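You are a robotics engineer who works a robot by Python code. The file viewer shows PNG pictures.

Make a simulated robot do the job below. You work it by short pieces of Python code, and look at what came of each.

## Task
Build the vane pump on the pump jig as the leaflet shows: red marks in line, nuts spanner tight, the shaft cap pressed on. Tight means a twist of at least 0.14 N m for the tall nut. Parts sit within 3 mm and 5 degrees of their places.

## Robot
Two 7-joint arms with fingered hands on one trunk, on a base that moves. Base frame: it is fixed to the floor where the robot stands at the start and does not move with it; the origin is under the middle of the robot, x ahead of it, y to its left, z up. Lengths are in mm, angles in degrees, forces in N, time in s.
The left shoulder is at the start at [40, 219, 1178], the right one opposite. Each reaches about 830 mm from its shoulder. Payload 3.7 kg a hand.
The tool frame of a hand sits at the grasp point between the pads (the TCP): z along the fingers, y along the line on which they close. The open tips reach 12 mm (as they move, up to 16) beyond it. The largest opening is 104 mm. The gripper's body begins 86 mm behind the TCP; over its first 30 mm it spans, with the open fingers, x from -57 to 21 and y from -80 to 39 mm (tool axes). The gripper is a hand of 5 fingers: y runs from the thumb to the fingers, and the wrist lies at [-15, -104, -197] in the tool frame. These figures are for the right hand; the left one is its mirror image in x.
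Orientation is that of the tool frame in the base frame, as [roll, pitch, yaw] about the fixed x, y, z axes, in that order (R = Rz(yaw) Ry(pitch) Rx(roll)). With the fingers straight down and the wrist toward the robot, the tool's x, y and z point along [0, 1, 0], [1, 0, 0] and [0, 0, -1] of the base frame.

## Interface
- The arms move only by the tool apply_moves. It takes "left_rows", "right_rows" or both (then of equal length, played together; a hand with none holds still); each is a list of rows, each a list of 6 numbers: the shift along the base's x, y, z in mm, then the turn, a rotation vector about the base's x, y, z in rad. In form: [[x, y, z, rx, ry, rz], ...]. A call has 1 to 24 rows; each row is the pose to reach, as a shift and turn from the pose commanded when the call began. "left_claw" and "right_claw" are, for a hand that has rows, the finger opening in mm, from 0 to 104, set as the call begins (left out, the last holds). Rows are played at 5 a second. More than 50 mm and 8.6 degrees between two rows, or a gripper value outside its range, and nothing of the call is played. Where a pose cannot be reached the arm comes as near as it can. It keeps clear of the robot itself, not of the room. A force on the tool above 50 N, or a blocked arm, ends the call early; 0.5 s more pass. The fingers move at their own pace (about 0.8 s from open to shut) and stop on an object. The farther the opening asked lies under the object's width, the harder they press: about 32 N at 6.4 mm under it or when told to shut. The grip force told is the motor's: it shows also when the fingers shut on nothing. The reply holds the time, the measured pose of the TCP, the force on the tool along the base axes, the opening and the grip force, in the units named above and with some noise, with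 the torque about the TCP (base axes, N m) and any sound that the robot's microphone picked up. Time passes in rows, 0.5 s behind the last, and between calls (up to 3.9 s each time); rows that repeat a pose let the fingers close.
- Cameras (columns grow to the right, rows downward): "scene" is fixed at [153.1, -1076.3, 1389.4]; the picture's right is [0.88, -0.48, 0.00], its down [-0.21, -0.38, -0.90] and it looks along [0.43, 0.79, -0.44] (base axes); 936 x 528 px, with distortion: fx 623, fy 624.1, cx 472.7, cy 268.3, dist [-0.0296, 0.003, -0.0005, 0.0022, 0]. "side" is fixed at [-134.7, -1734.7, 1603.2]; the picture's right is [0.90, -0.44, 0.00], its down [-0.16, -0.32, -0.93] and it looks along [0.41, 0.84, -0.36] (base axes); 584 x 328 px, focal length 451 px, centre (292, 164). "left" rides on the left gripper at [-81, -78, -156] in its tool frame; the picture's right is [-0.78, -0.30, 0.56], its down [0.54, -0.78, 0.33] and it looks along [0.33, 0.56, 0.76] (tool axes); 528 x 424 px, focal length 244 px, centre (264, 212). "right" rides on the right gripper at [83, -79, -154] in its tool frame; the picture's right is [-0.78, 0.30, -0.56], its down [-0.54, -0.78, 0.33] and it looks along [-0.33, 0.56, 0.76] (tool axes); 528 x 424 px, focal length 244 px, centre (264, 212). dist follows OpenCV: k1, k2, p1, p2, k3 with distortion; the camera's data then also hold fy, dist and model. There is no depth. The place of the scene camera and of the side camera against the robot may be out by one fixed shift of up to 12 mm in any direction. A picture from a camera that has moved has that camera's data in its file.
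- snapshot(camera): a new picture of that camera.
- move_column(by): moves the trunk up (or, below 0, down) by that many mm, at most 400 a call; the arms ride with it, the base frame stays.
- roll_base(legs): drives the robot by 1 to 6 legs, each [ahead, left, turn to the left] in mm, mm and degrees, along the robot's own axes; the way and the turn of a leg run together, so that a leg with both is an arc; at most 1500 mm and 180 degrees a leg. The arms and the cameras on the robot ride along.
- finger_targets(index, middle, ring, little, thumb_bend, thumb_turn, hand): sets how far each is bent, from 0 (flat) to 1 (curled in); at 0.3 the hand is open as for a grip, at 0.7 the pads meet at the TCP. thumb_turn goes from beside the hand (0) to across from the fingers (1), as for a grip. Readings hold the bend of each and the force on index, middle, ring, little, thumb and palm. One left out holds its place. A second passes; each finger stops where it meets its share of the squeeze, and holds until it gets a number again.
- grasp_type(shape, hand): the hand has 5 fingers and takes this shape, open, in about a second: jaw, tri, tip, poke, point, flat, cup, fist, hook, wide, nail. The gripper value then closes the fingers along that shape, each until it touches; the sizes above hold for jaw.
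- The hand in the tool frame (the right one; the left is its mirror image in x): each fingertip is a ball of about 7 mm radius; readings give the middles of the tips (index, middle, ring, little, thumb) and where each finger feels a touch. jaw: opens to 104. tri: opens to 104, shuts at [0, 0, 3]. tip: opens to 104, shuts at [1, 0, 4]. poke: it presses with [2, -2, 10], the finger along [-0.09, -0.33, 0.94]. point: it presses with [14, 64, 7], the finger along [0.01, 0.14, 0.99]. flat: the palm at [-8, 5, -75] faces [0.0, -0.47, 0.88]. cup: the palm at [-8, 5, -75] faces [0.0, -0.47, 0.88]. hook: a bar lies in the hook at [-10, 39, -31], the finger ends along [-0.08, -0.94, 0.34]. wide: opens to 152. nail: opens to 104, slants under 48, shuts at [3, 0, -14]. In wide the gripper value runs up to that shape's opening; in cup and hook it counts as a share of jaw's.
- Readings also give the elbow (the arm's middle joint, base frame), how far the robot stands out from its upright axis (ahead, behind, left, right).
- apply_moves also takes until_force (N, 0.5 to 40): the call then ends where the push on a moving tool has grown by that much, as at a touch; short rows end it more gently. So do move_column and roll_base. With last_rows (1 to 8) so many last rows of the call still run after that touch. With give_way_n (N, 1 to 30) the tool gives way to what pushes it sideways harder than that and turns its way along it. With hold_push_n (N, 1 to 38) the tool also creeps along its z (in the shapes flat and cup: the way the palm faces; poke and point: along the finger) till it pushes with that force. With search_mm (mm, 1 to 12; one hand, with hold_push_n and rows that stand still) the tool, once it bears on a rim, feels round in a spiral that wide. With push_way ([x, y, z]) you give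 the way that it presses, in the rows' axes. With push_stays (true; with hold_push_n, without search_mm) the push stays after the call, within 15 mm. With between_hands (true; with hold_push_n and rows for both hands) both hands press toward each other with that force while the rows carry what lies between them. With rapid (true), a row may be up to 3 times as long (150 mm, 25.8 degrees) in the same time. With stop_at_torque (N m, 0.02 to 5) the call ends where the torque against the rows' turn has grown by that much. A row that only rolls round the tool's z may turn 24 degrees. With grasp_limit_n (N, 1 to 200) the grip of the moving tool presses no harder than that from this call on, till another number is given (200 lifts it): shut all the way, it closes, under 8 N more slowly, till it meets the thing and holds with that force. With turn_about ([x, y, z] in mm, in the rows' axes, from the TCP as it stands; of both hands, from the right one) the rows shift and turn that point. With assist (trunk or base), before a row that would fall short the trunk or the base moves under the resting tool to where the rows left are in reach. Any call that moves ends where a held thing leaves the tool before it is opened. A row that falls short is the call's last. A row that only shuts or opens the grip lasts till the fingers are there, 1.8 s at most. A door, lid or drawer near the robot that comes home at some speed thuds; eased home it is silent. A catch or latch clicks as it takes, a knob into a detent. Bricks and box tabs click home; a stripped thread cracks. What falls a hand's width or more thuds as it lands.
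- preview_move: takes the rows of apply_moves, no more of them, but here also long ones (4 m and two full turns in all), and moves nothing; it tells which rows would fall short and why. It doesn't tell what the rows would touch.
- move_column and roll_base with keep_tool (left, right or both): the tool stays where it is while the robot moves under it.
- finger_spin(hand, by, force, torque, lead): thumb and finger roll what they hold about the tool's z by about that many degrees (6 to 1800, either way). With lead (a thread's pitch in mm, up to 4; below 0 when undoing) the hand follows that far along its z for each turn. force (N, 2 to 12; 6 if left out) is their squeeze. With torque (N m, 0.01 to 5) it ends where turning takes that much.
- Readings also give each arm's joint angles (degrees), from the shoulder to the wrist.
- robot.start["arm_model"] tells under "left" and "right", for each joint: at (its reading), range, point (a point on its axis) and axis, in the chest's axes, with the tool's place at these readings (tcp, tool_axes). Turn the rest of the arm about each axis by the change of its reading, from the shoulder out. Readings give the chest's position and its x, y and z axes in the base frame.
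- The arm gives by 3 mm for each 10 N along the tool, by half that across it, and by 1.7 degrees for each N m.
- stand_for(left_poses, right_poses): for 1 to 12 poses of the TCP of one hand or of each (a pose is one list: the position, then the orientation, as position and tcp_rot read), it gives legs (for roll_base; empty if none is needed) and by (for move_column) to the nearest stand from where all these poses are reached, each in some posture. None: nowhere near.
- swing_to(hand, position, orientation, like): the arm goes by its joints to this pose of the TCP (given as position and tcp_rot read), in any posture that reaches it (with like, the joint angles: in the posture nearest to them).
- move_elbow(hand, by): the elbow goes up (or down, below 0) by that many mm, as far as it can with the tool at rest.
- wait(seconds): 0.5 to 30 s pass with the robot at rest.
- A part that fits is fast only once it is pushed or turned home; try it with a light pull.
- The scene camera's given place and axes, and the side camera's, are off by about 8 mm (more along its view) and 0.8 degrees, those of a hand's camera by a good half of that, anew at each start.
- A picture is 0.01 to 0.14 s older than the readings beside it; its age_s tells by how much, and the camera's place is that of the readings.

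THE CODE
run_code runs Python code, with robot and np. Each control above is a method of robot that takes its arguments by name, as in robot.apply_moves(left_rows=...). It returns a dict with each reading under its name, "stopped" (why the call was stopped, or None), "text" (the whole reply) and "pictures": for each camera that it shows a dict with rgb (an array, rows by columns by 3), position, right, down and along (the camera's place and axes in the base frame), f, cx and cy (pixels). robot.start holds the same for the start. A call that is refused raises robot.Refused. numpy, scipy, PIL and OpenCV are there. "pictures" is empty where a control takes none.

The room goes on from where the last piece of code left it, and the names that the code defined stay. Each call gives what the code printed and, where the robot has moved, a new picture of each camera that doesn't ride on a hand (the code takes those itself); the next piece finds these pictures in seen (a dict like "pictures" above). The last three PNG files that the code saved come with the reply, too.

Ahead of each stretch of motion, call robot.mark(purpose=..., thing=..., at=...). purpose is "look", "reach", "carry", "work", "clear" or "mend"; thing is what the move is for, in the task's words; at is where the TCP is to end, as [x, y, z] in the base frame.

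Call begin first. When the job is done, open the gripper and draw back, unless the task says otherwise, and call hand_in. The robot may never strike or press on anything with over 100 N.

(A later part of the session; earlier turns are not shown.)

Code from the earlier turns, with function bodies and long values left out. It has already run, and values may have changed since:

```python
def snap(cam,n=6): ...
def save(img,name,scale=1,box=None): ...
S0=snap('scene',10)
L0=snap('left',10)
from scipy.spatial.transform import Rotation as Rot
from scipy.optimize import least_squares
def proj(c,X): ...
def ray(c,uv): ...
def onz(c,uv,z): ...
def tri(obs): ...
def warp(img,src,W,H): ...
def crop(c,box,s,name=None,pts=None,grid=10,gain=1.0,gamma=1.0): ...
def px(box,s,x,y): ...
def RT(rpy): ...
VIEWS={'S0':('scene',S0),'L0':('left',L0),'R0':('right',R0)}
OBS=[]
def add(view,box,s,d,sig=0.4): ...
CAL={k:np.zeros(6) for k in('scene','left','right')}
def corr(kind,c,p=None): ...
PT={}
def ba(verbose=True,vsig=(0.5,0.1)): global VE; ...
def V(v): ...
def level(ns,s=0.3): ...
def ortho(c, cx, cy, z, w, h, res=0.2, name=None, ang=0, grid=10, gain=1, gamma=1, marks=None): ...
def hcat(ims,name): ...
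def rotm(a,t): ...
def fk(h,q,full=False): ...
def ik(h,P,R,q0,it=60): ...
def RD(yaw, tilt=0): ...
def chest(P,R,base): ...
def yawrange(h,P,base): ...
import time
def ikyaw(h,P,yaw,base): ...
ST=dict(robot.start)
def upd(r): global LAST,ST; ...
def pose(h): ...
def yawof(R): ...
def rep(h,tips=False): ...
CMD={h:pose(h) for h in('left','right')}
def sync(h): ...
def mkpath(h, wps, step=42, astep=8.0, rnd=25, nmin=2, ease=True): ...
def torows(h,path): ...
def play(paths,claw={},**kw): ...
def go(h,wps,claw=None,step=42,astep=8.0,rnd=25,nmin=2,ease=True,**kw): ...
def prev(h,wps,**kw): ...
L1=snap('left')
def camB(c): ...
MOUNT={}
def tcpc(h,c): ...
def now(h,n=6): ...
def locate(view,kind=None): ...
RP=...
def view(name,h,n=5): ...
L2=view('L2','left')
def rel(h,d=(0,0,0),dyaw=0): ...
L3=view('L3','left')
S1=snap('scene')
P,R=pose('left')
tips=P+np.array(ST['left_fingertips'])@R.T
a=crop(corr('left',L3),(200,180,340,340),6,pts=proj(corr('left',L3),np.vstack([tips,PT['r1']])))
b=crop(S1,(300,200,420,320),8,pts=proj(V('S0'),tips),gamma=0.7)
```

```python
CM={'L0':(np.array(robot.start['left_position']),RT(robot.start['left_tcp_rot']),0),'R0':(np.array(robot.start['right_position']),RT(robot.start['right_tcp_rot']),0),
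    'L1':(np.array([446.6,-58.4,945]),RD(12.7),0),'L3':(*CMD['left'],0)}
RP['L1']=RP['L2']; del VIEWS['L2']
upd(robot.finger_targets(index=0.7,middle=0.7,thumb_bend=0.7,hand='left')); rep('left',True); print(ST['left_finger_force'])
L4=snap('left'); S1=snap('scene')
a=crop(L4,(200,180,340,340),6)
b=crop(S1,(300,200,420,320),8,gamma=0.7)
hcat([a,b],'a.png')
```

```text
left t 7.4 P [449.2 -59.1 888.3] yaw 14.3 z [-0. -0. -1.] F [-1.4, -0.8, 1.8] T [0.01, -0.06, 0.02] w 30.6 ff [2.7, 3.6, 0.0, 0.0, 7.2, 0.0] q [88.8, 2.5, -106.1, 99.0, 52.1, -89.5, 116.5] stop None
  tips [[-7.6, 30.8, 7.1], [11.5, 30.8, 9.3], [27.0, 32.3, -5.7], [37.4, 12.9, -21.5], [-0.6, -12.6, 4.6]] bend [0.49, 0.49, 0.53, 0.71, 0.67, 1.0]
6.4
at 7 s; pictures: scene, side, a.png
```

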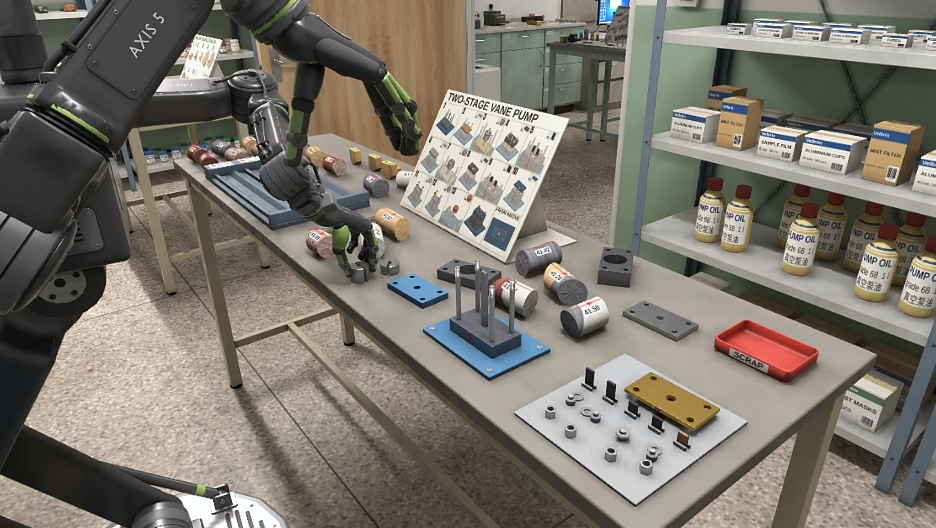

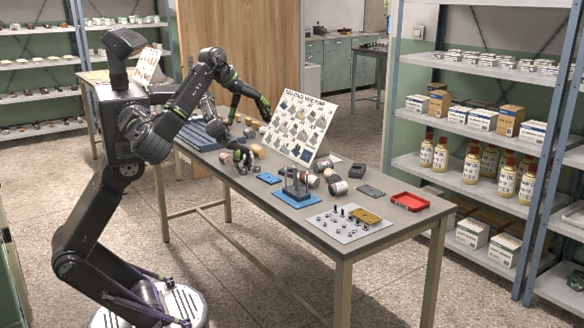

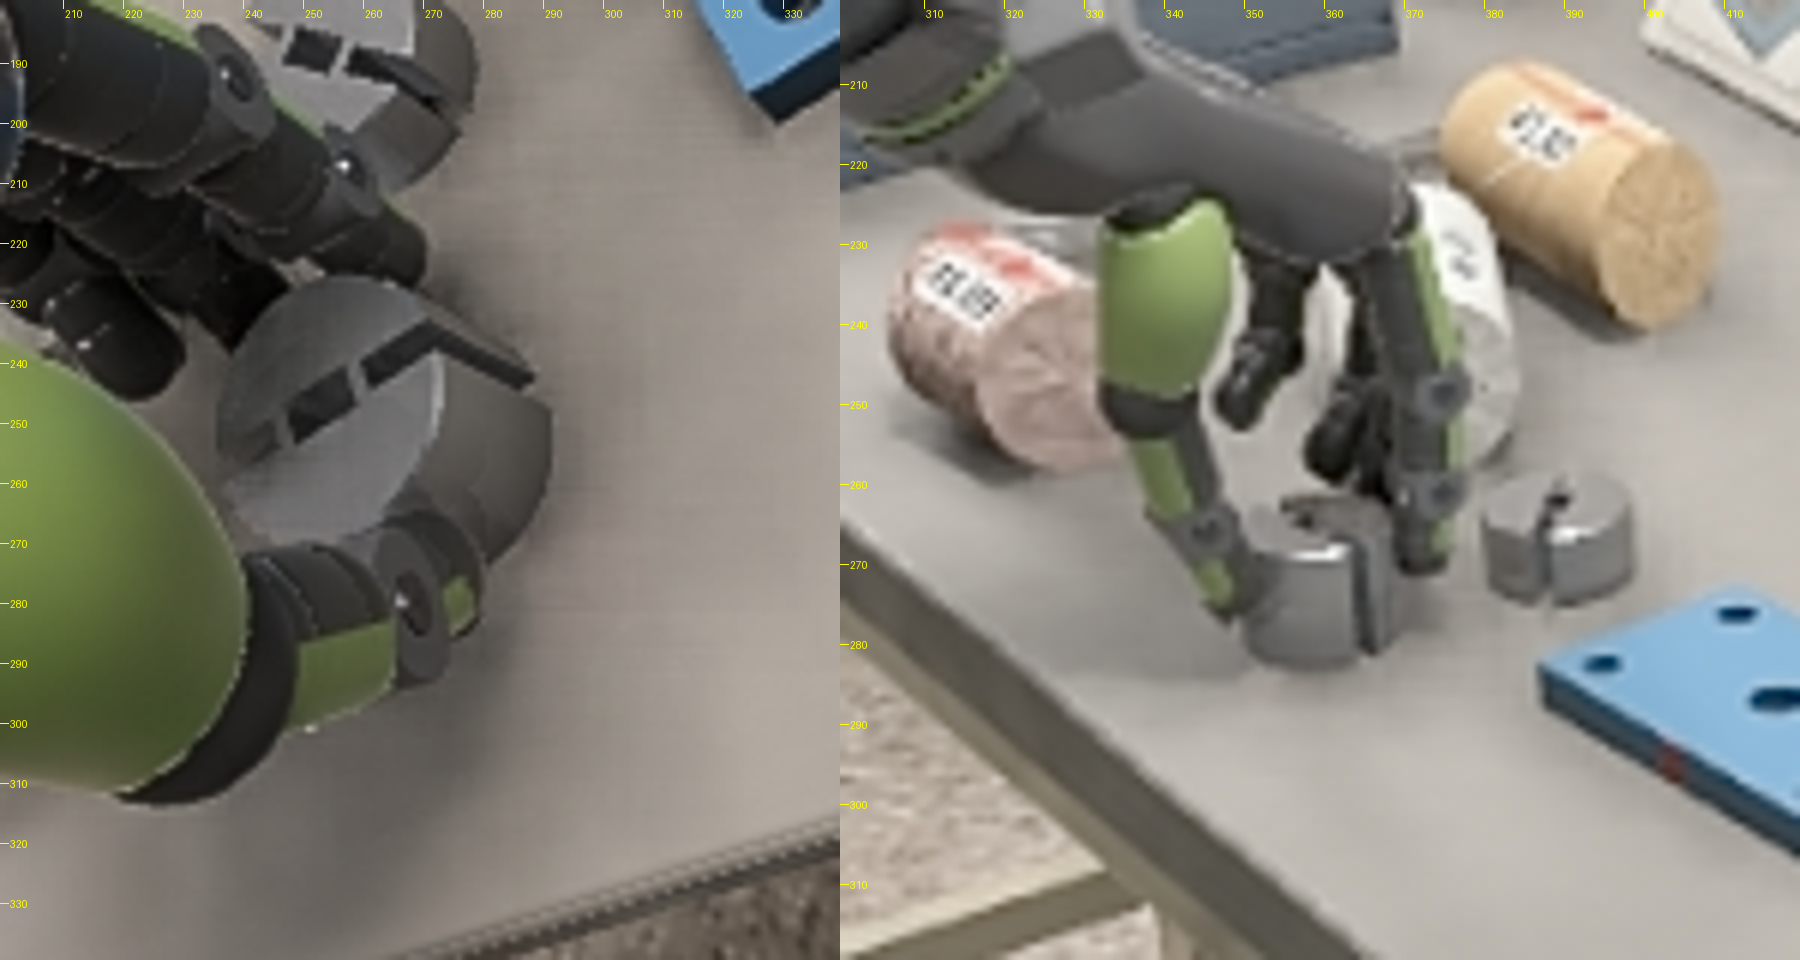

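```python
for uv in [(320,420),(322,330),(400,420)]: print(onz(V('R0'),uv,0))
robot.mark(purpose='carry',thing='tall rotor',at=[600,-140,1040])
z0=ST['chest position'][2]
upd(robot.move_column(by=50)); rep('left',True); print(ST['chest position'],ST['trunk travel left (down, up)'])
dz=ST['chest position'][2]-z0
for h in CMD: CMD[h]=(CMD[h][0]+[0,0,50],CMD[h][1])
prev('left',[((470,-70,1000),None),((600,-140,1040),RD(0))])
L4=snap('left'); S1=snap('scene')
a=crop(L4,(200,180,340,340),6)
b=crop(S1,(300,180,420,300),8,gamma=0.7)
hcat([a,b],'a.png')
```

```text
[  198.98 -1817.8      0.  ]
[  690.45 -1721.11     0.  ]
[  362.57 -2646.73     0.  ]
left t 8.6 P [449.1 -59.2 935.1] yaw 14.3 z [-0. -0. -1.] F [-0.6, -0.1, -2.0] T [0.0, -0.03, -0.02] w 30.2 ff [3.5, 5.4, 0.0, 0.1, 8.0, 0.1] q [88.7, 2.6, -106.1, 99.1, 52.0, -89.5, 116.5] stop None
  tips [[-8.8, 32.4, 7.2], [11.8, 32.2, 9.1], [26.7, 34.0, -4.8], [36.9, 15.5, -20.4], [0.4, -12.7, 4.1]] bend [0.48, 0.48, 0.51, 0.7, 0.68, 1.0]
[2.7, -4.0, 1226.2] [-465.0, 6.0]
7 rows: every row is in reach
left fingertips at the last pose, as now bent (base frame): [[631.0, -147.0, 1034.0], [631.0, -127.0, 1032.0], [633.0, -112.0, 1045.0], [615.0, -101.0, 1061.0], [587.0, -138.0, 1037.0]]
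at 9 s; pictures: scene, side, a.png
```

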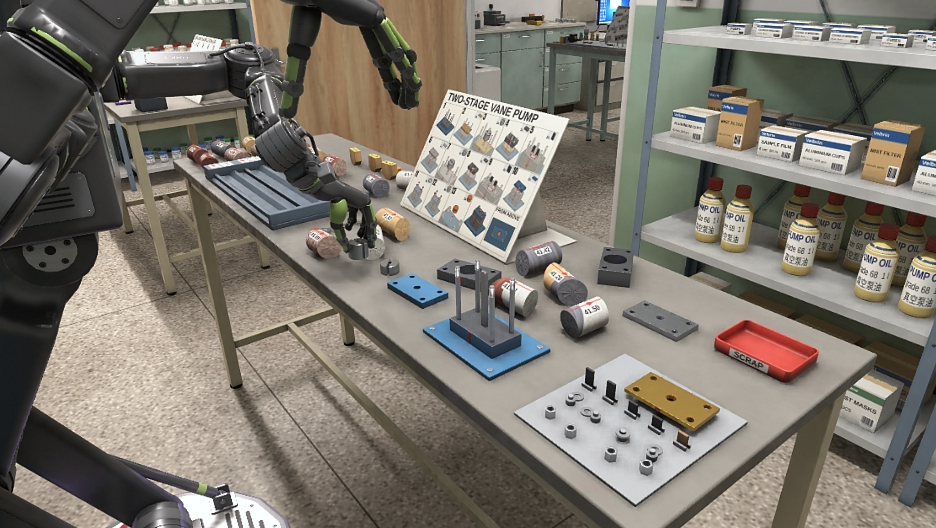

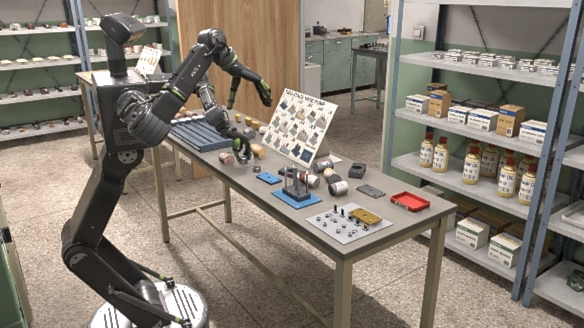

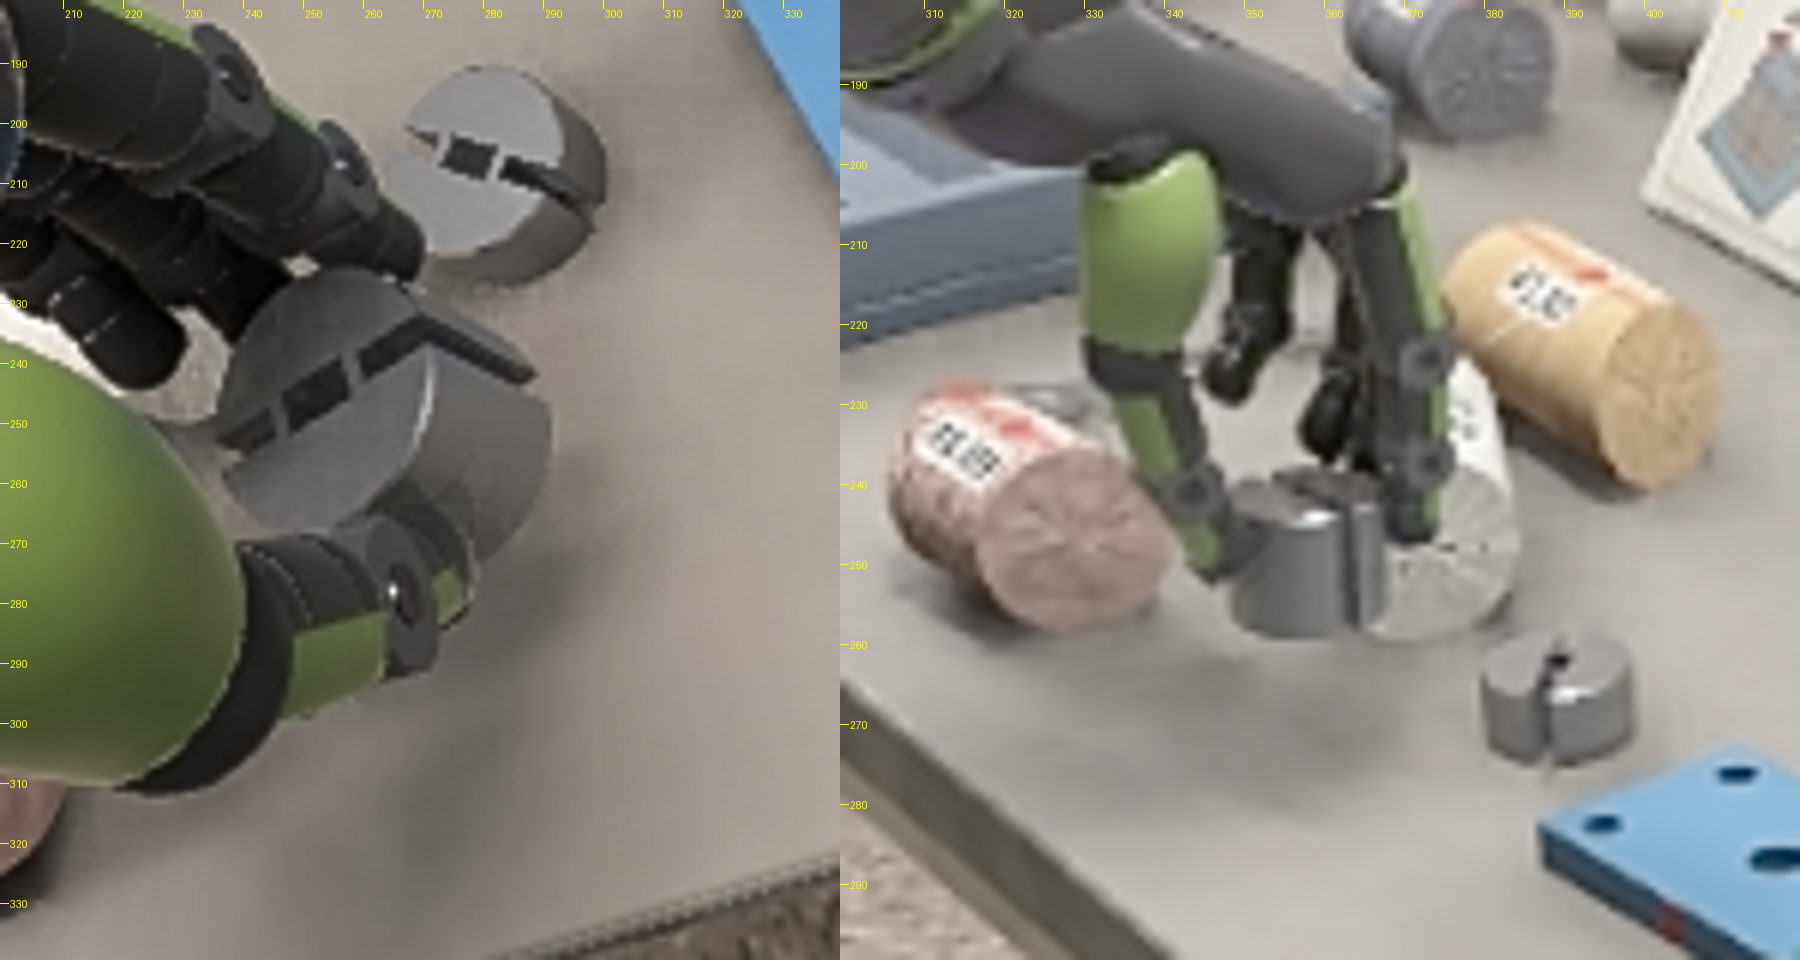

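```python
go('left',[((475,-72,1000),None),((600,-140,1040),RD(0))]); rep('left',True)
robot.mark(purpose='reach',thing='brass plate',at=[690,-605,880])
upd(robot.roll_base(legs=[[198,-374,0]],keep_tool='left')); rep('left',True); rep('right'); print(ST['robot x, y, heading'],ST['chest position'],ST['chest axes'],ST['stands out'])
```

```text
left t 10.6 P [ 599.6 -137.9 1040.9] yaw 0.2 z [ 0.   -0.01 -1.  ] F [-0.6, -0.1, -1.3] T [0.02, 0.02, -0.03] w 30.2 ff [3.6, 5.3, 0.0, 0.0, 8.0, 0.0] q [91.7, -11.5, -90.0, 52.8, 57.5, -75.1, 69.0] stop None
  tips [[-8.8, 32.4, 7.2], [11.9, 33.1, 9.9], [26.7, 34.0, -4.8], [36.9, 15.5, -20.4], [0.4, -12.7, 4.1]] bend [0.48, 0.48, 0.51, 0.7, 0.68, 1.0]
left t 19.7 P [ 598.9 -139.8 1040.8] yaw 0.2 z [-0.01 -0.   -1.  ] F [-0.2, -1.1, -2.0] T [-0.03, 0.02, -0.04] w 30.2 ff [3.5, 5.3, 0.0, 0.1, 7.9, 0.0] q [95.5, 71.1, -92.9, 137.7, 58.6, -76.4, 70.9] stop None
  tips [[-8.8, 32.4, 7.2], [11.9, 33.1, 9.9], [26.7, 34.0, -4.8], [36.9, 15.5, -20.4], [0.8, -12.0, 2.5]] bend [0.48, 0.48, 0.51, 0.7, 0.68, 1.0]
right t 19.7 P [ 539.3 -829.4 1264. ] yaw 0.2 z [-0.  0. -1.] F [0.1, 0.6, -0.7] T [0.02, -0.02, 0.02] w 103.7 ff [0.1, 0.1, 0.0, 0.1, 0.0, 0.0] q [47.1, 95.3, -1.1, 107.2, 97.8, -97.1, 17.2] stop None
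[193.6, -373.9, 0.2] [199.8, -377.6, 1227.1] [[1.0, 0.0012, -0.0014], [-0.0012, 1.0, 0.0007], [0.0014, -0.0007, 1.0]] [467.0, 295.0, 574.0, 598.0]
at 20 s; pictures: scene, side
```

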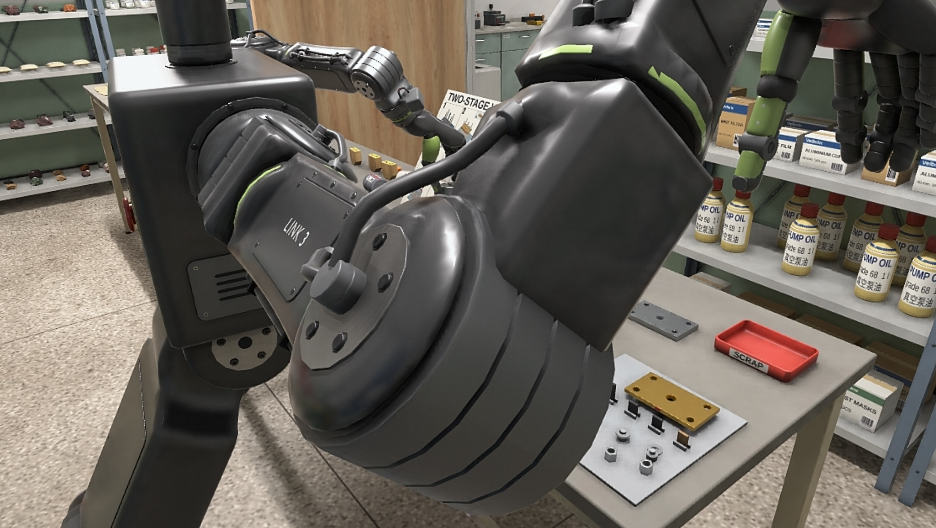

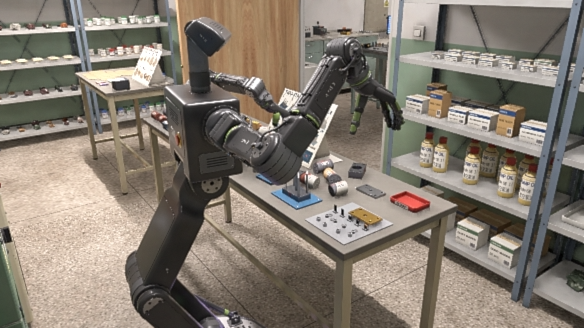

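```python
add('S0',(500,330),5,dict(br_nl=(681,295),br_fl=(768,239),br_nr=(951,447),br_fr=(1036,384),br_c=(855,340)))
HL,HS=81.5,37.7
def pat(cx,cy,z,yaw,keys=('nl','fl','nr','fr','c')):
    a=np.radians(yaw);e1=np.array([np.cos(a),np.sin(a),0]);e2=np.array([-np.sin(a),np.cos(a),0])
    m=dict(nl=(-1,1),fl=(1,1),nr=(-1,-1),fr=(1,-1),c=(0,0))
    return np.array([np.array([cx,cy,z])+m[k][0]*HS/2*e1+m[k][1]*HL/2*e2 for k in keys])
for p in('cov','s2','st'):
    print(p,[round(np.linalg.norm(PT[p+'_'+a]-PT[p+'_'+b]),2) for a,b in(('nl','nr'),('fl','fr'),('nl','fl'),('nr','fr'))])
uv=np.array([[o[2] for o in OBS if o[0]=='S0' and o[1]=='br_'+k][0] for k in('nl','fl','nr','fr','c')])
s=least_squares(lambda p:(proj(V('S0'),pat(*p))-uv).ravel(),[690,-605,880,9]); print(s.x,s.fun, PT['mat_nl'])
CMD['right']=(np.array([539.3,-829.0,1263.5]),pose('right')[1])
BR=s.x
prev('right',[((BR[0]-20,BR[1]-30,1010),RD(BR[3])),((BR[0],BR[1],935),None)])
go('right',[((BR[0]-20,BR[1]-30,1010),RD(BR[3])),((BR[0],BR[1],935),None)],claw=68); rep('right',True)
def view(name,h,n=5):
    c=snap(h,n); VIEWS[name]=(h,c)
    if h in('left','right'): RP[name]=pose(h); CM[name]=(CMD[h][0].copy(),CMD[h][1].copy(),EP[h]); TIPS[name]=np.array(ST[h+'_fingertips'])
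    return c
EP={'left':1,'right':1}; TIPS={}
R1=view('R1','right',8); crop(R1,(0,0,528,424),2.5,'a.png',grid=20)
```

```text
cov [np.float64(81.7), np.float64(81.61), np.float64(38.05), np.float64(37.84)]
s2 [np.float64(81.85), np.float64(81.76), np.float64(37.91), np.float64(38.16)]
st [np.float64(81.15), np.float64(81.78), np.float64(37.43), np.float64(38.3)]
[ 679.77 -620.88  882.05   11.03] [ 0.02 -0.05 -0.06  0.2  -0.    0.05  0.04  0.07 -0.   -0.26] [ 498.76 -529.5   865.02]
12 rows: every row is in reach
right fingertips at the last pose, as now bent (base frame): [[734.0, -604.0, 934.0], [738.0, -621.0, 933.0], [741.0, -637.0, 937.0], [742.0, -652.0, 956.0], [620.0, -632.0, 934.0]]
right t 23.1 P [ 677.9 -620.6  936.6] yaw 10.9 z [ 0. -0. -1.] F [-0.5, 0.3, -0.3] T [-0.02, -0.02, 0.01] w 69.4 ff [0.0, 0.0, 0.1, 0.0, 0.0, 0.1] q [35.1, 54.9, -39.8, 116.6, 43.5, -72.2, 35.5] stop None
  tips [[5.5, 41.8, 4.0], [-11.3, 41.3, 3.8], [-27.7, 42.2, -0.1], [-43.1, 44.0, -12.3], [-0.6, -42.1, 3.0]] bend [0.44, 0.44, 0.43, 0.43, 0.44, 1.0]
at 23 s; pictures: scene, side, a.png
```

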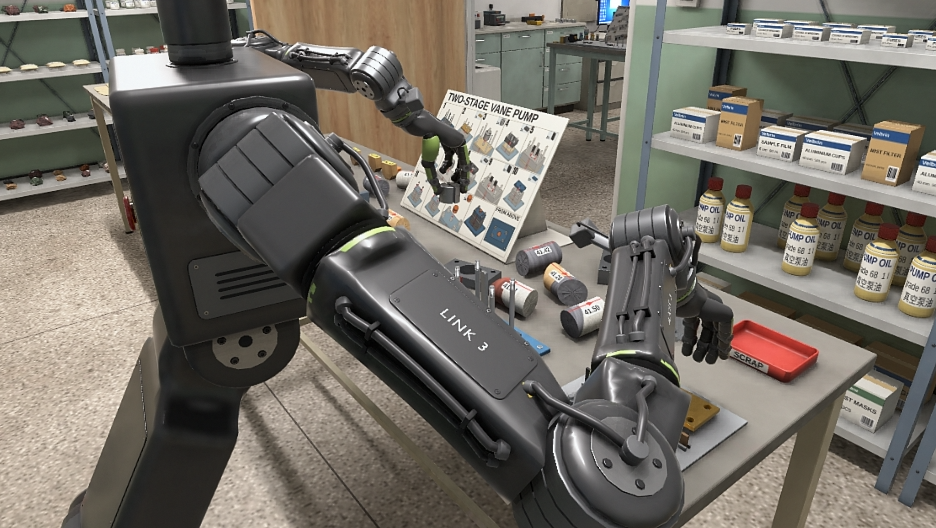

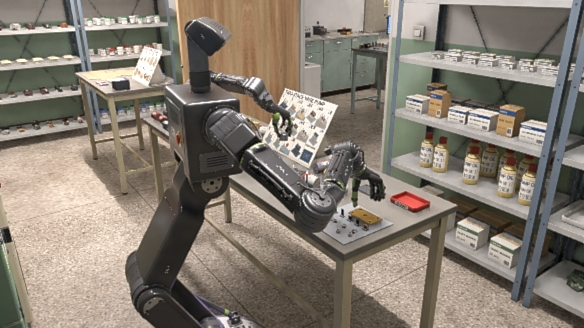

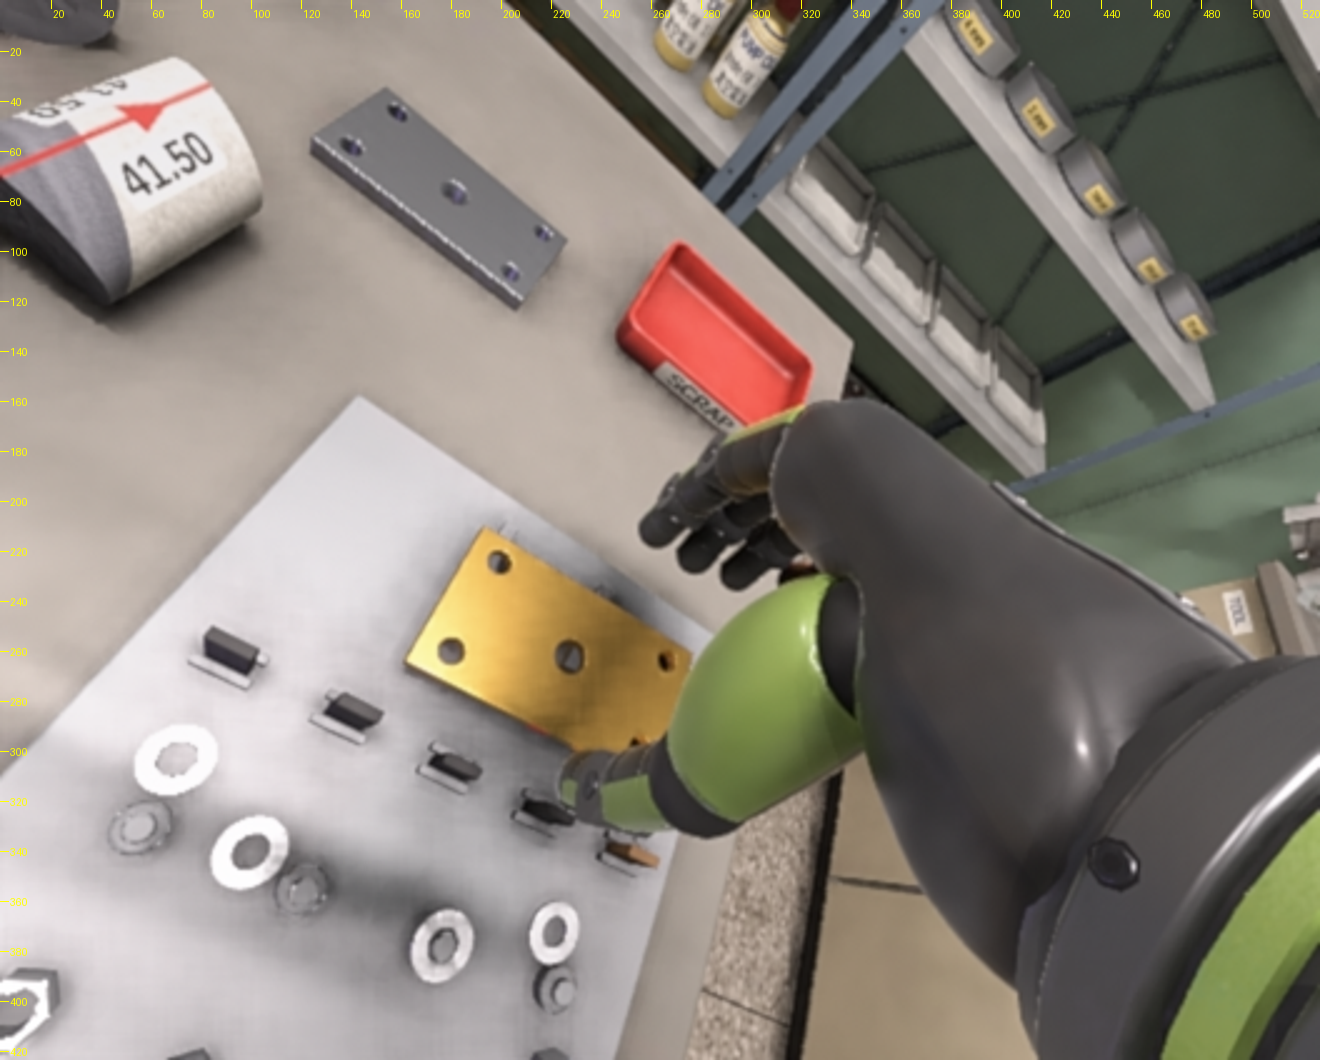

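```python
print(ST['right_elbow'])
crop(R1,(130,180,310,330),7,'a.png')
crop(R1,(0,230,280,424),5,'b.png',gamma=1.6)
crop(R1,(110,20,350,180),5,'c.png')
```

```text
[360.3, -847.0, 1079.2]
at 23 s; pictures: a.png, b.png, c.png
```

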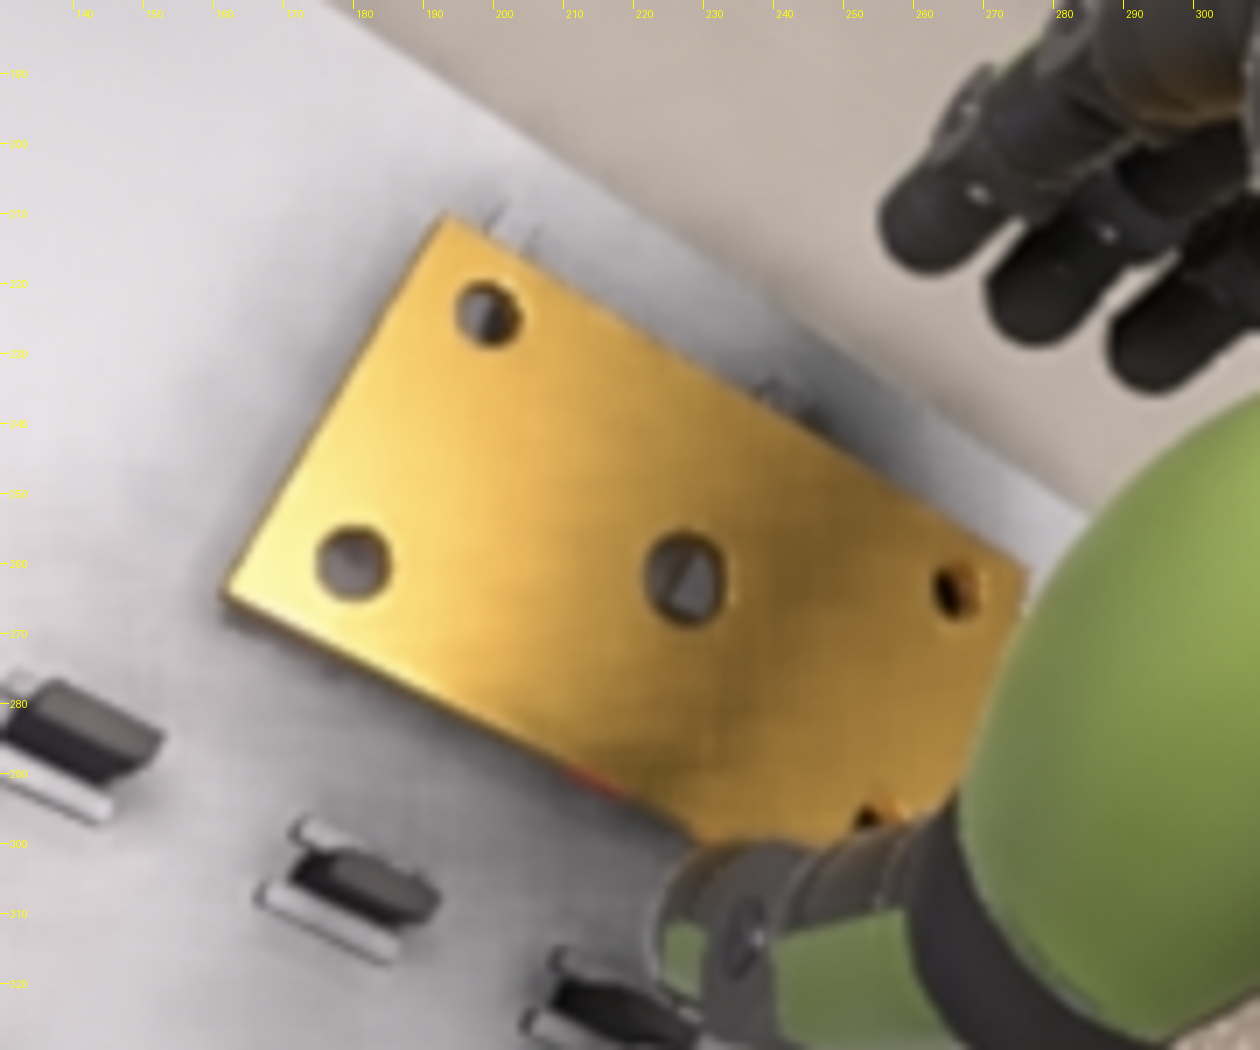

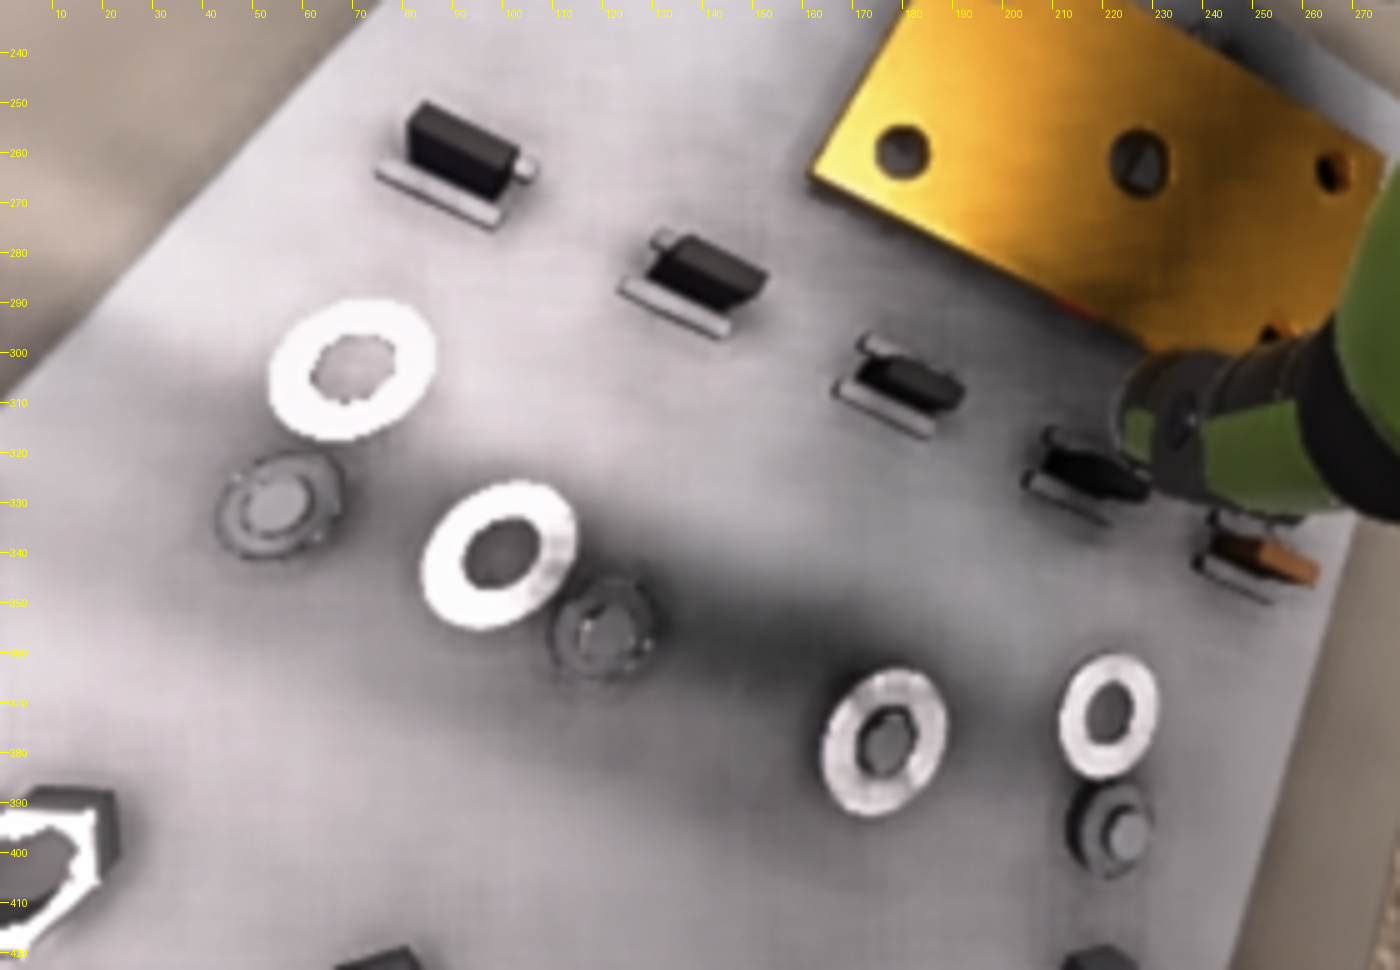

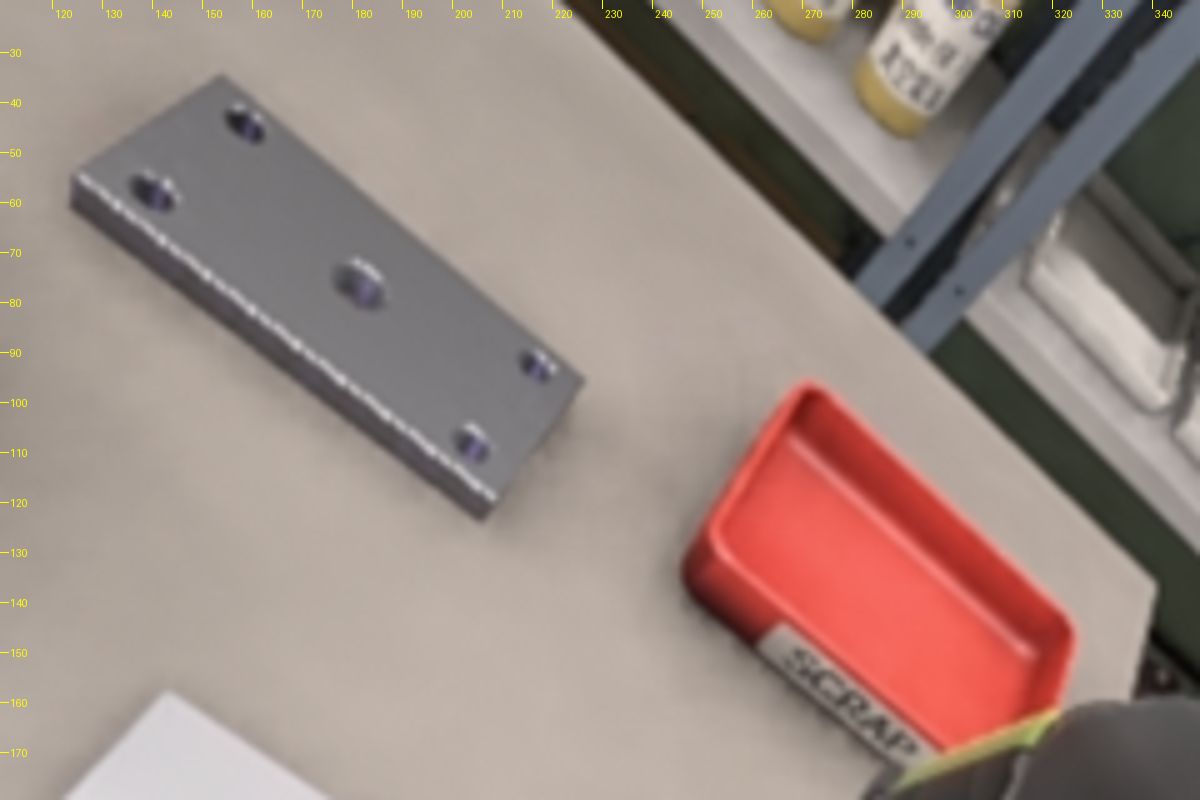

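```python
add('R1',(130,180),7,dict(br_fl=(489,314),br_nl=(354,563),br_c=(686,578),br_fr=(956,588),T0=(931,220),T1=(1035,296),T2=(1155,342)),0.4)
add('R1',(110,20),5,dict(mid_nl=(154,190),mid_fl=(246,123),mid_c=(360,283),mid_nr=(472,442),mid_fr=(539,365),mat_fl=(168,689)),0.5)
add('R1',(0,230),5,dict(w1=(353,369),w2=(500,554),w4=(1109,716),w3=(885,742),p1=(277,505),p2=(604,636),p4=(1127,836),v1=(465,133),v2=(722,262),v3=(927,380),v5=(1288,562)),0.4)
add('S0',(500,220),4,dict(mid_nr=(697,445),mid_fr=(754,413)))
add('S0',(500,330),5,dict(w1=(387,333),w2=(435,409),w4=(775,600),w3=(614,516),p1=(354,327),p2=(480,417),p4=(763,601),v1=(452,195),v2=(557,261),v3=(667,364),v4=(788,437),v5=(918,514)),0.4)
OBS+= [('L1','T0',np.array([258.2,214.2]),0.6),('L1','T1',np.array([243.2,223.7]),0.6)]
TIPS['L1']=np.array([[-8.0,38.1,4.0],[8.0,38.2,3.9],[26.4,9.9,-21.5],[39.2,3.6,-33.4],[-0.6,-38.9,4.0]])
# scene views of fingertips: (hand view, tip index, uv)
STIP=[('L1',4,(330,245.5)),('L1',0,(369,234.5)),('L3',4,(335.8,277.5)),('L3',0,(374.4,265.6))]
TIPS['L3']=TIPS['L1']
add('L3',(200,180),6,dict(r1=(343,473),r2=(313,50)),0.3)
NOMT={'left':np.array([-81,-78,-156.]),'right':np.array([83,-79,-154.])}
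NOMB={h:MOUNT[h][1] for h in NOMT}
PAR={'scene':CAL['scene'].copy()}
def rv(x): return Rot.from_rotvec(np.radians(x)).as_matrix()
def lg(R): return np.degrees(Rot.from_matrix(R).as_rotvec())
def toolpose(v,par=None):
    par=par or PAR; e=par.get('v'+v,np.zeros(6)); P,R,_=CM[v]; return P+e[:3],rv(e[3:])@R
def mkcam(h,P,R,par=None,c=None):
    par=par or PAR; m=par.get('m'+h,np.zeros(6)); B=R@NOMB[h]@rv(m[3:])
    return dict(position=P+R@(NOMT[h]+m[:3]),right=B[:,0],down=B[:,1],along=B[:,2],f=244.5,cx=263.5,cy=211.5,rgb=None if c is None else c['rgb'])
def V(v,par=None):
    par=par or PAR; k,c=VIEWS[v]
    if k=='scene': return corr(k,c,par['scene'])
    return mkcam(k,*toolpose(v,par),par,c)
PRI2=[] # (names, func)
def ba(verbose=True,only=None):
    from scipy.sparse import lil_matrix
    names=sorted({o[1] for o in OBS if o[1][0]!='T' and sum(q[1]==o[1] for q in OBS)>=2})
    for n in names:
        if n not in PT: PT[n]=tri([(V(o[0]),o[2]) for o in OBS if o[1]==n])[0]
    vs=[v for v in VIEWS if v in CM and any(o[0]==v for o in OBS)]
    par=dict(PAR)
    for k in ['mleft','mright','gleft','gright']+['v'+v for v in vs]+list({'e%s%d'%(VIEWS[v][0],CM[v][2]) for v in vs}): par.setdefault(k,np.zeros(6))
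    for n in names: par['p'+n]=PT[n]
    blocks=[]
    for v in VIEWS:
        os_=[o for o in OBS if o[0]==v and (o[1] in names or o[1][0]=='T')]
        if not os_: continue
        h=VIEWS[v][0]; deps=(['scene'] if h=='scene' else ['v'+v,'m'+h])+['p'+o[1] for o in os_ if o[1][0]!='T']
        def f(par,v=v,os_=os_):
            X=[]
            for o in os_:
                if o[1][0]=='T': P,R=toolpose(v,par); X.append(P+R@TIPS[v][int(o[1][1])])
                else: X.append(par['p'+o[1]])
            return ((proj(V(v,par),X)-[o[2] for o in os_])/np.array([o[3] for o in os_])[:,None]).ravel()
        blocks.append((deps,f,('img',v,os_)))
    for v,i,uv in STIP:
        def f(par,v=v,i=i,uv=uv): P,R=toolpose(v,par); return (proj(V('S0',par),P+R@TIPS[v][i])[0]-uv)/0.8
        blocks.append((['scene','v'+v],f,('stip',v)))
    for v in vs:
        h,c=VIEWS[v]; ek='e%s%d'%(h,CM[v][2])
        def f(par,v=v,h=h,c=c,ek=ek,B=camB(c)):
            P,R=toolpose(v,par); g=par['g'+h]
            return np.concatenate([(P-RP[v][0])/1.2,lg(R@RP[v][1].T)/0.15,(P+R@(NOMT[h]+g[:3])-c['position'])/1.2,lg(R@NOMB[h]@rv(g[3:])@B.T)/0.15,(par['v'+v]-par[ek])/([.6]*3+[.12]*3)])
        blocks.append((['v'+v,'g'+h,ek],f,('pose',v)))
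    blocks.append((['scene'],lambda par:par['scene']/[8,8,12,.6,.6,.6],('pri',)))
    for h in NOMT:
        blocks.append((['m'+h,'g'+h],lambda par,h=h:np.concatenate([(par['m'+h]-par['g'+h])/[3,3,3,.35,.35,.35],par['g'+h]/[.4,.4,.4,.3,.3,.3]]),('pri',h)))
    for ns,fn in PRI2:
        ns2=[n for n in ns if n in names]
        if len(ns2)>1: blocks.append((['p'+n for n in ns2],lambda par,ns2=ns2,fn=fn:np.ravel(fn({n:par['p'+n] for n in ns2})),('geo',ns2)))
    keys=[k for k in par if any(k in b[0] for b in blocks)]; off={};n=0
    for k in keys: off[k]=n;n+=len(par[k])
    for it in range(5):
        H=np.zeros((n,n));g=np.zeros(n);cost=0
        for deps,f,_ in blocks:
            r=f(par);w=1/np.sqrt(np.sqrt(1+(r/2.5)**2)); cost+=np.sum((w*r)**2); cols=[];J=[]
            for k in dict.fromkeys(deps):
                for j in range(len(par[k])):
                    old=par[k];q=old.copy();q[j]+=1e-3;par[k]=q;J.append((f(par)-r)/1e-3*w);par[k]=old;cols.append(off[k]+j)
            J=np.array(J);H[np.ix_(cols,cols)]+=J@J.T;g[cols]+=J@(w*r)
        dx=-np.linalg.solve(H+1e-6*np.eye(n),g)
        for k in keys: par[k]=par[k]+dx[off[k]:off[k]+len(par[k])]
        if np.abs(dx).max()<0.02: break
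    for k in keys:
        if k[0]=='p': PT[k[1:]]=par[k]
        else: PAR[k]=par[k]
    if verbose:
        print('cost %.1f'%cost)
        for k in keys:
            if k[0] in 'sme' or (k[0]=='v' and (only is None or k[1:] in only)): print(' ',k,PAR[k])
        for deps,f,t in blocks:
            r=f(par)
            if t[0]=='img':
                e=r.reshape(-1,2)*np.array([o[3] for o in t[2]])[:,None]
                bad={o[1]:list(np.round(q,1).astype(float)) for o,q in zip(t[2],e) if np.abs(q).max()>0.9}
                if only is None or t[1] in only or bad: print('  ',t[1],'rms %.2f'%np.sqrt((e**2).mean()),{k:[float(x) for x in v] for k,v in bad.items()})
            elif np.abs(r).max()>2.5: print('  ',t,r)
def patpri(p,s=0.25):
    def fn(pt):
        r=[]
        for a,b,L in(('nl','nr',None),('fl','fr',None)): pass
        ks=[k for k in('nl','fl','nr','fr','c') if p+'_'+k in pt]; X=np.array([pt[p+'_'+k] for k in ks]); M=pat(0,0,0,0,ks)[:,:2]
        A=X[:,:2]-X[:,:2].mean(0);B=M-M.mean(0); z=np.sum((A[:,0]+1j*A[:,1])*(B[:,0]-1j*B[:,1]))/np.sum(B**2)
        q=(B[:,0]+1j*B[:,1])*z
        return np.concatenate([A[:,0]-q.real,A[:,1]-q.imag,X[:,2]-X[:,2].mean()])/s
    return ([p+'_'+k for k in('nl','fl','nr','fr','c')],fn)
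def lev(ns,s=0.3): return (ns,level(ns,s))
HL,HS=81.8,38.0
PRI2[:]=[patpri(p) for p in('cov','s2','st','mid','br')]+[lev(['j_nl','j_fl','j_nr','j_fr']),lev(['s1_a','s1_b','s1_d','s1_e']),lev(['mat_nl','mat_fl']),lev(['nut1','nut2','nut3']),lev(['w1','w2','w4']),lev(['p1','p2','p4'])]
for n in('br_nl',): PT.pop(n,None)
t=time.time();ba();print(time.time()-t)
for k in sorted(PT): print(k,np.round(PT[k],1),end='; ')
for p in('cov','s2','st','mid'):
    print(p,[round(float(np.linalg.norm(PT[p+'_'+a]-PT[p+'_'+b])),2) for a,b in(('nl','nr'),('fl','fr'),('nl','fl'),('nr','fr'))])
ortho(V('R1'),660,-620,PT['mat_fl'][2]+10,180,180,0.16,'a.png',grid=10)
```

```text
cost 105.4
  scene [ 0.12  8.3   1.09  0.28 -0.32  0.37]
  mleft [-0.32  2.7   4.69 -0.25  0.   -0.25]
  mright [-7.88  3.16 -2.72  0.14 -0.05  0.1 ]
  vL0 [-0.29  0.51  0.2  -0.06  0.02 -0.04]
  vR0 [-0.88 -0.08  0.87  0.08 -0.04 -0.06]
  vL1 [-0.94  1.56  0.61 -0.17  0.04 -0.19]
  vL3 [-0.65  0.9   0.78 -0.12  0.07 -0.13]
  vR1 [-1.67 -0.4   1.27 -0.09 -0.14 -0.  ]
  eleft0 [-0.63  0.98  0.53 -0.12  0.04 -0.12]
  eright1 [-1.67 -0.4   1.27 -0.09 -0.14 -0.  ]
  eright0 [-0.88 -0.08  0.87  0.08 -0.04 -0.06]
   S0 rms 0.20 {'r1': [-1.0, 0.0]}
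   L0 rms 0.15 {}
   R0 rms 0.35 {'st_fl': [1.4, -1.3]}
   L1 rms 0.15 {}
   L3 rms 0.21 {}
   R1 rms 0.16 {}
   ('pri', 'right') [-2.58  1.05 -0.86  0.31 -0.15  0.43 -0.38  0.02 -0.33  0.09 -0.   -0.18]
1.0166146755218506
br_c [ 685.7 -622.4  878.6]; br_fl [ 696.3 -578.6  878.7]; br_fr [ 712.5 -658.7  878.6]; br_nl [ 659.  -586.   878.7]; cov_c [ 530.1 -157.8  869.9]; cov_fl [ 539.5 -113.6  869.9]; cov_fr [ 558.  -193.5  869.9]; cov_nl [ 502.3 -122.2  869.9]; cov_nr [ 520.9 -202.1  869.9]; j_fl [ 591.  -279.8  867.7]; j_fr [ 614.8 -424.3  867.8]; j_nl [ 496.1 -295.5  867.7]; j_nr [ 519.6 -439.6  867.8]; lf_tl [ 827.5  302.1 1122.3]; lf_tr [ 875.7 -117.4 1124.3]; mat_fl [ 719.  -496.3  863. ]; mat_nl [ 502.7 -532.5  863. ]; mid_c [ 832.2 -448.6  869.7]; mid_fl [ 843.3 -405.   869.7]; mid_fr [ 858.6 -485.5  869.8]; mid_nl [ 805.9 -412.1  869.8]; mid_nr [ 821.2 -492.5  869.8]; nut1 [ 539.3 -560.5  875.6]; nut2 [ 539.7 -602.9  875.6]; nut3 [ 556.6 -659.3  875.6]; p1 [ 576.4 -553.7  876.8]; p2 [ 583.  -597.   876.5]; p4 [ 597.5 -683.5  876.8]; r1 [448.8 -57.7 887.4]; r2 [520.1 -51.1 876.7]; s1_a [ 904.1 -229.4  889.4]; s1_b [ 931.5 -255.8  889.4]; s1_d [ 847.1 -287.5  889.4]; s1_e [ 874.3 -314.2  889.4]; s2_fl [ 633.9 -111.4  878.2]; s2_fr [ 672.2 -184.   878.3]; s2_nl [ 600.1 -129.   878.3]; s2_nr [ 638.4 -201.7  878.2]; shaft [ 554.4 -359.3  981.4]; st_fl [ 567.4 -316.5  978.3]; st_fr [ 580.8 -397.3  978.3]; st_nl [ 530.1 -322.6  978.4]; st_nr [ 543.2 -403.3  978.4]; v1 [ 619.4 -537.5  894.7]; v2 [ 625.5 -574.2  894.2]; v3 [ 631.5 -611.5  883.8]; v5 [ 643.4 -685.   884.5]; w1 [ 592.2 -547.6  865.8]; w2 [ 584.  -579.7  865.9]; w3 [ 590.3 -641.   873.6]; w4 [ 610.3 -676.3  865.9]; cov [82.1, 82.06, 38.16, 38.07]
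s2 [82.2, 82.14, 38.14, 38.18]
st [81.83, 81.87, 37.85, 38.11]
mid [81.82, 81.98, 38.02, 38.07]
at 23 s; pictures: a.png
```

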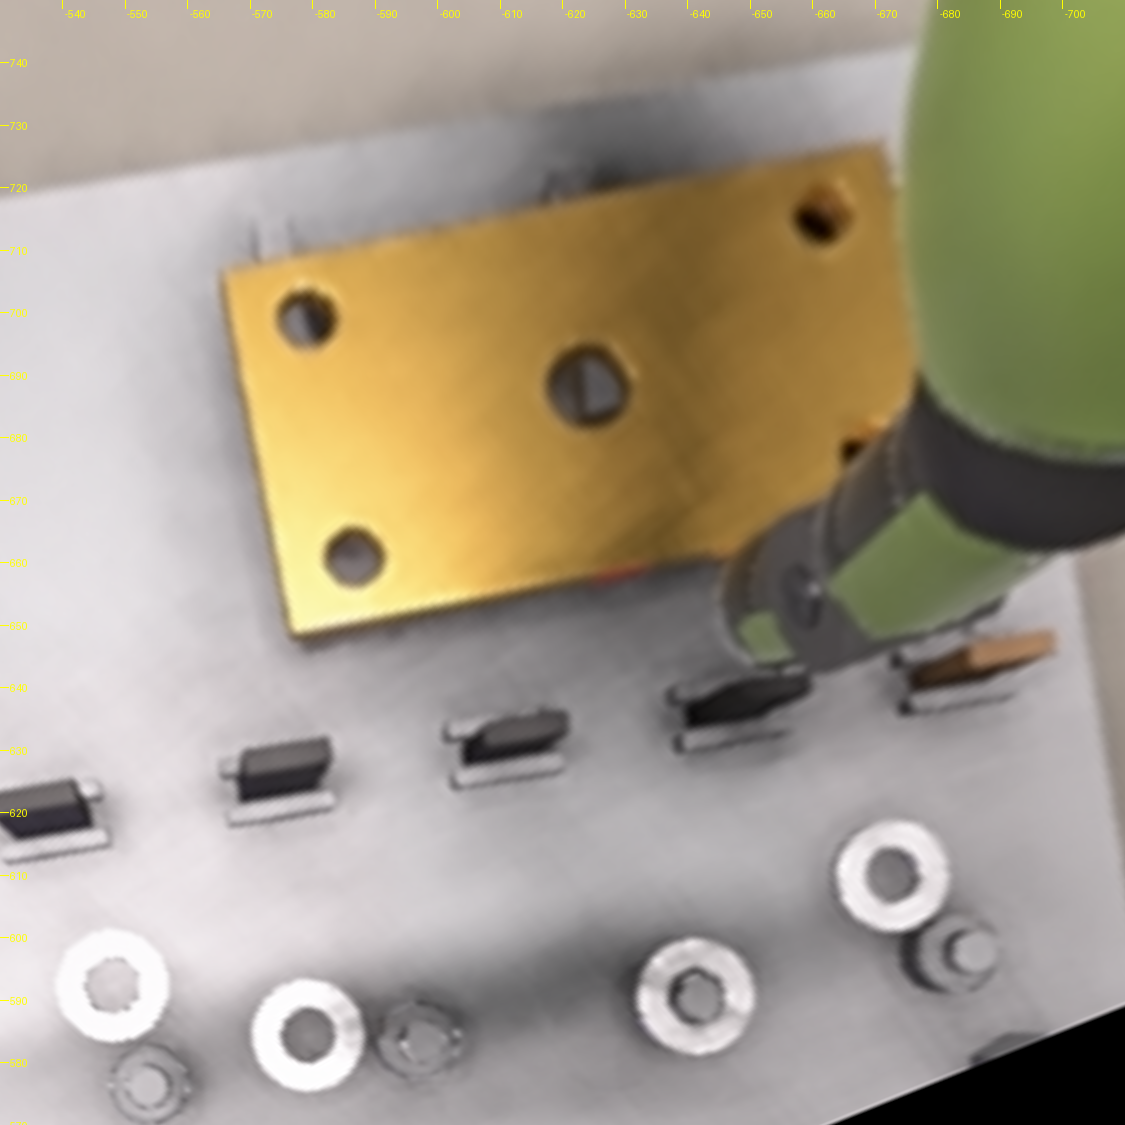

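```python
crop(S0,(615,362,730,440),11,'a.png',gamma=0.7)
a=ortho(V('R1'),690,-622,874.6,130,90,0.1,None,grid=10,gamma=1.3);a.save('b.png')
```

```text
at 23 s; pictures: a.png, b.png
```

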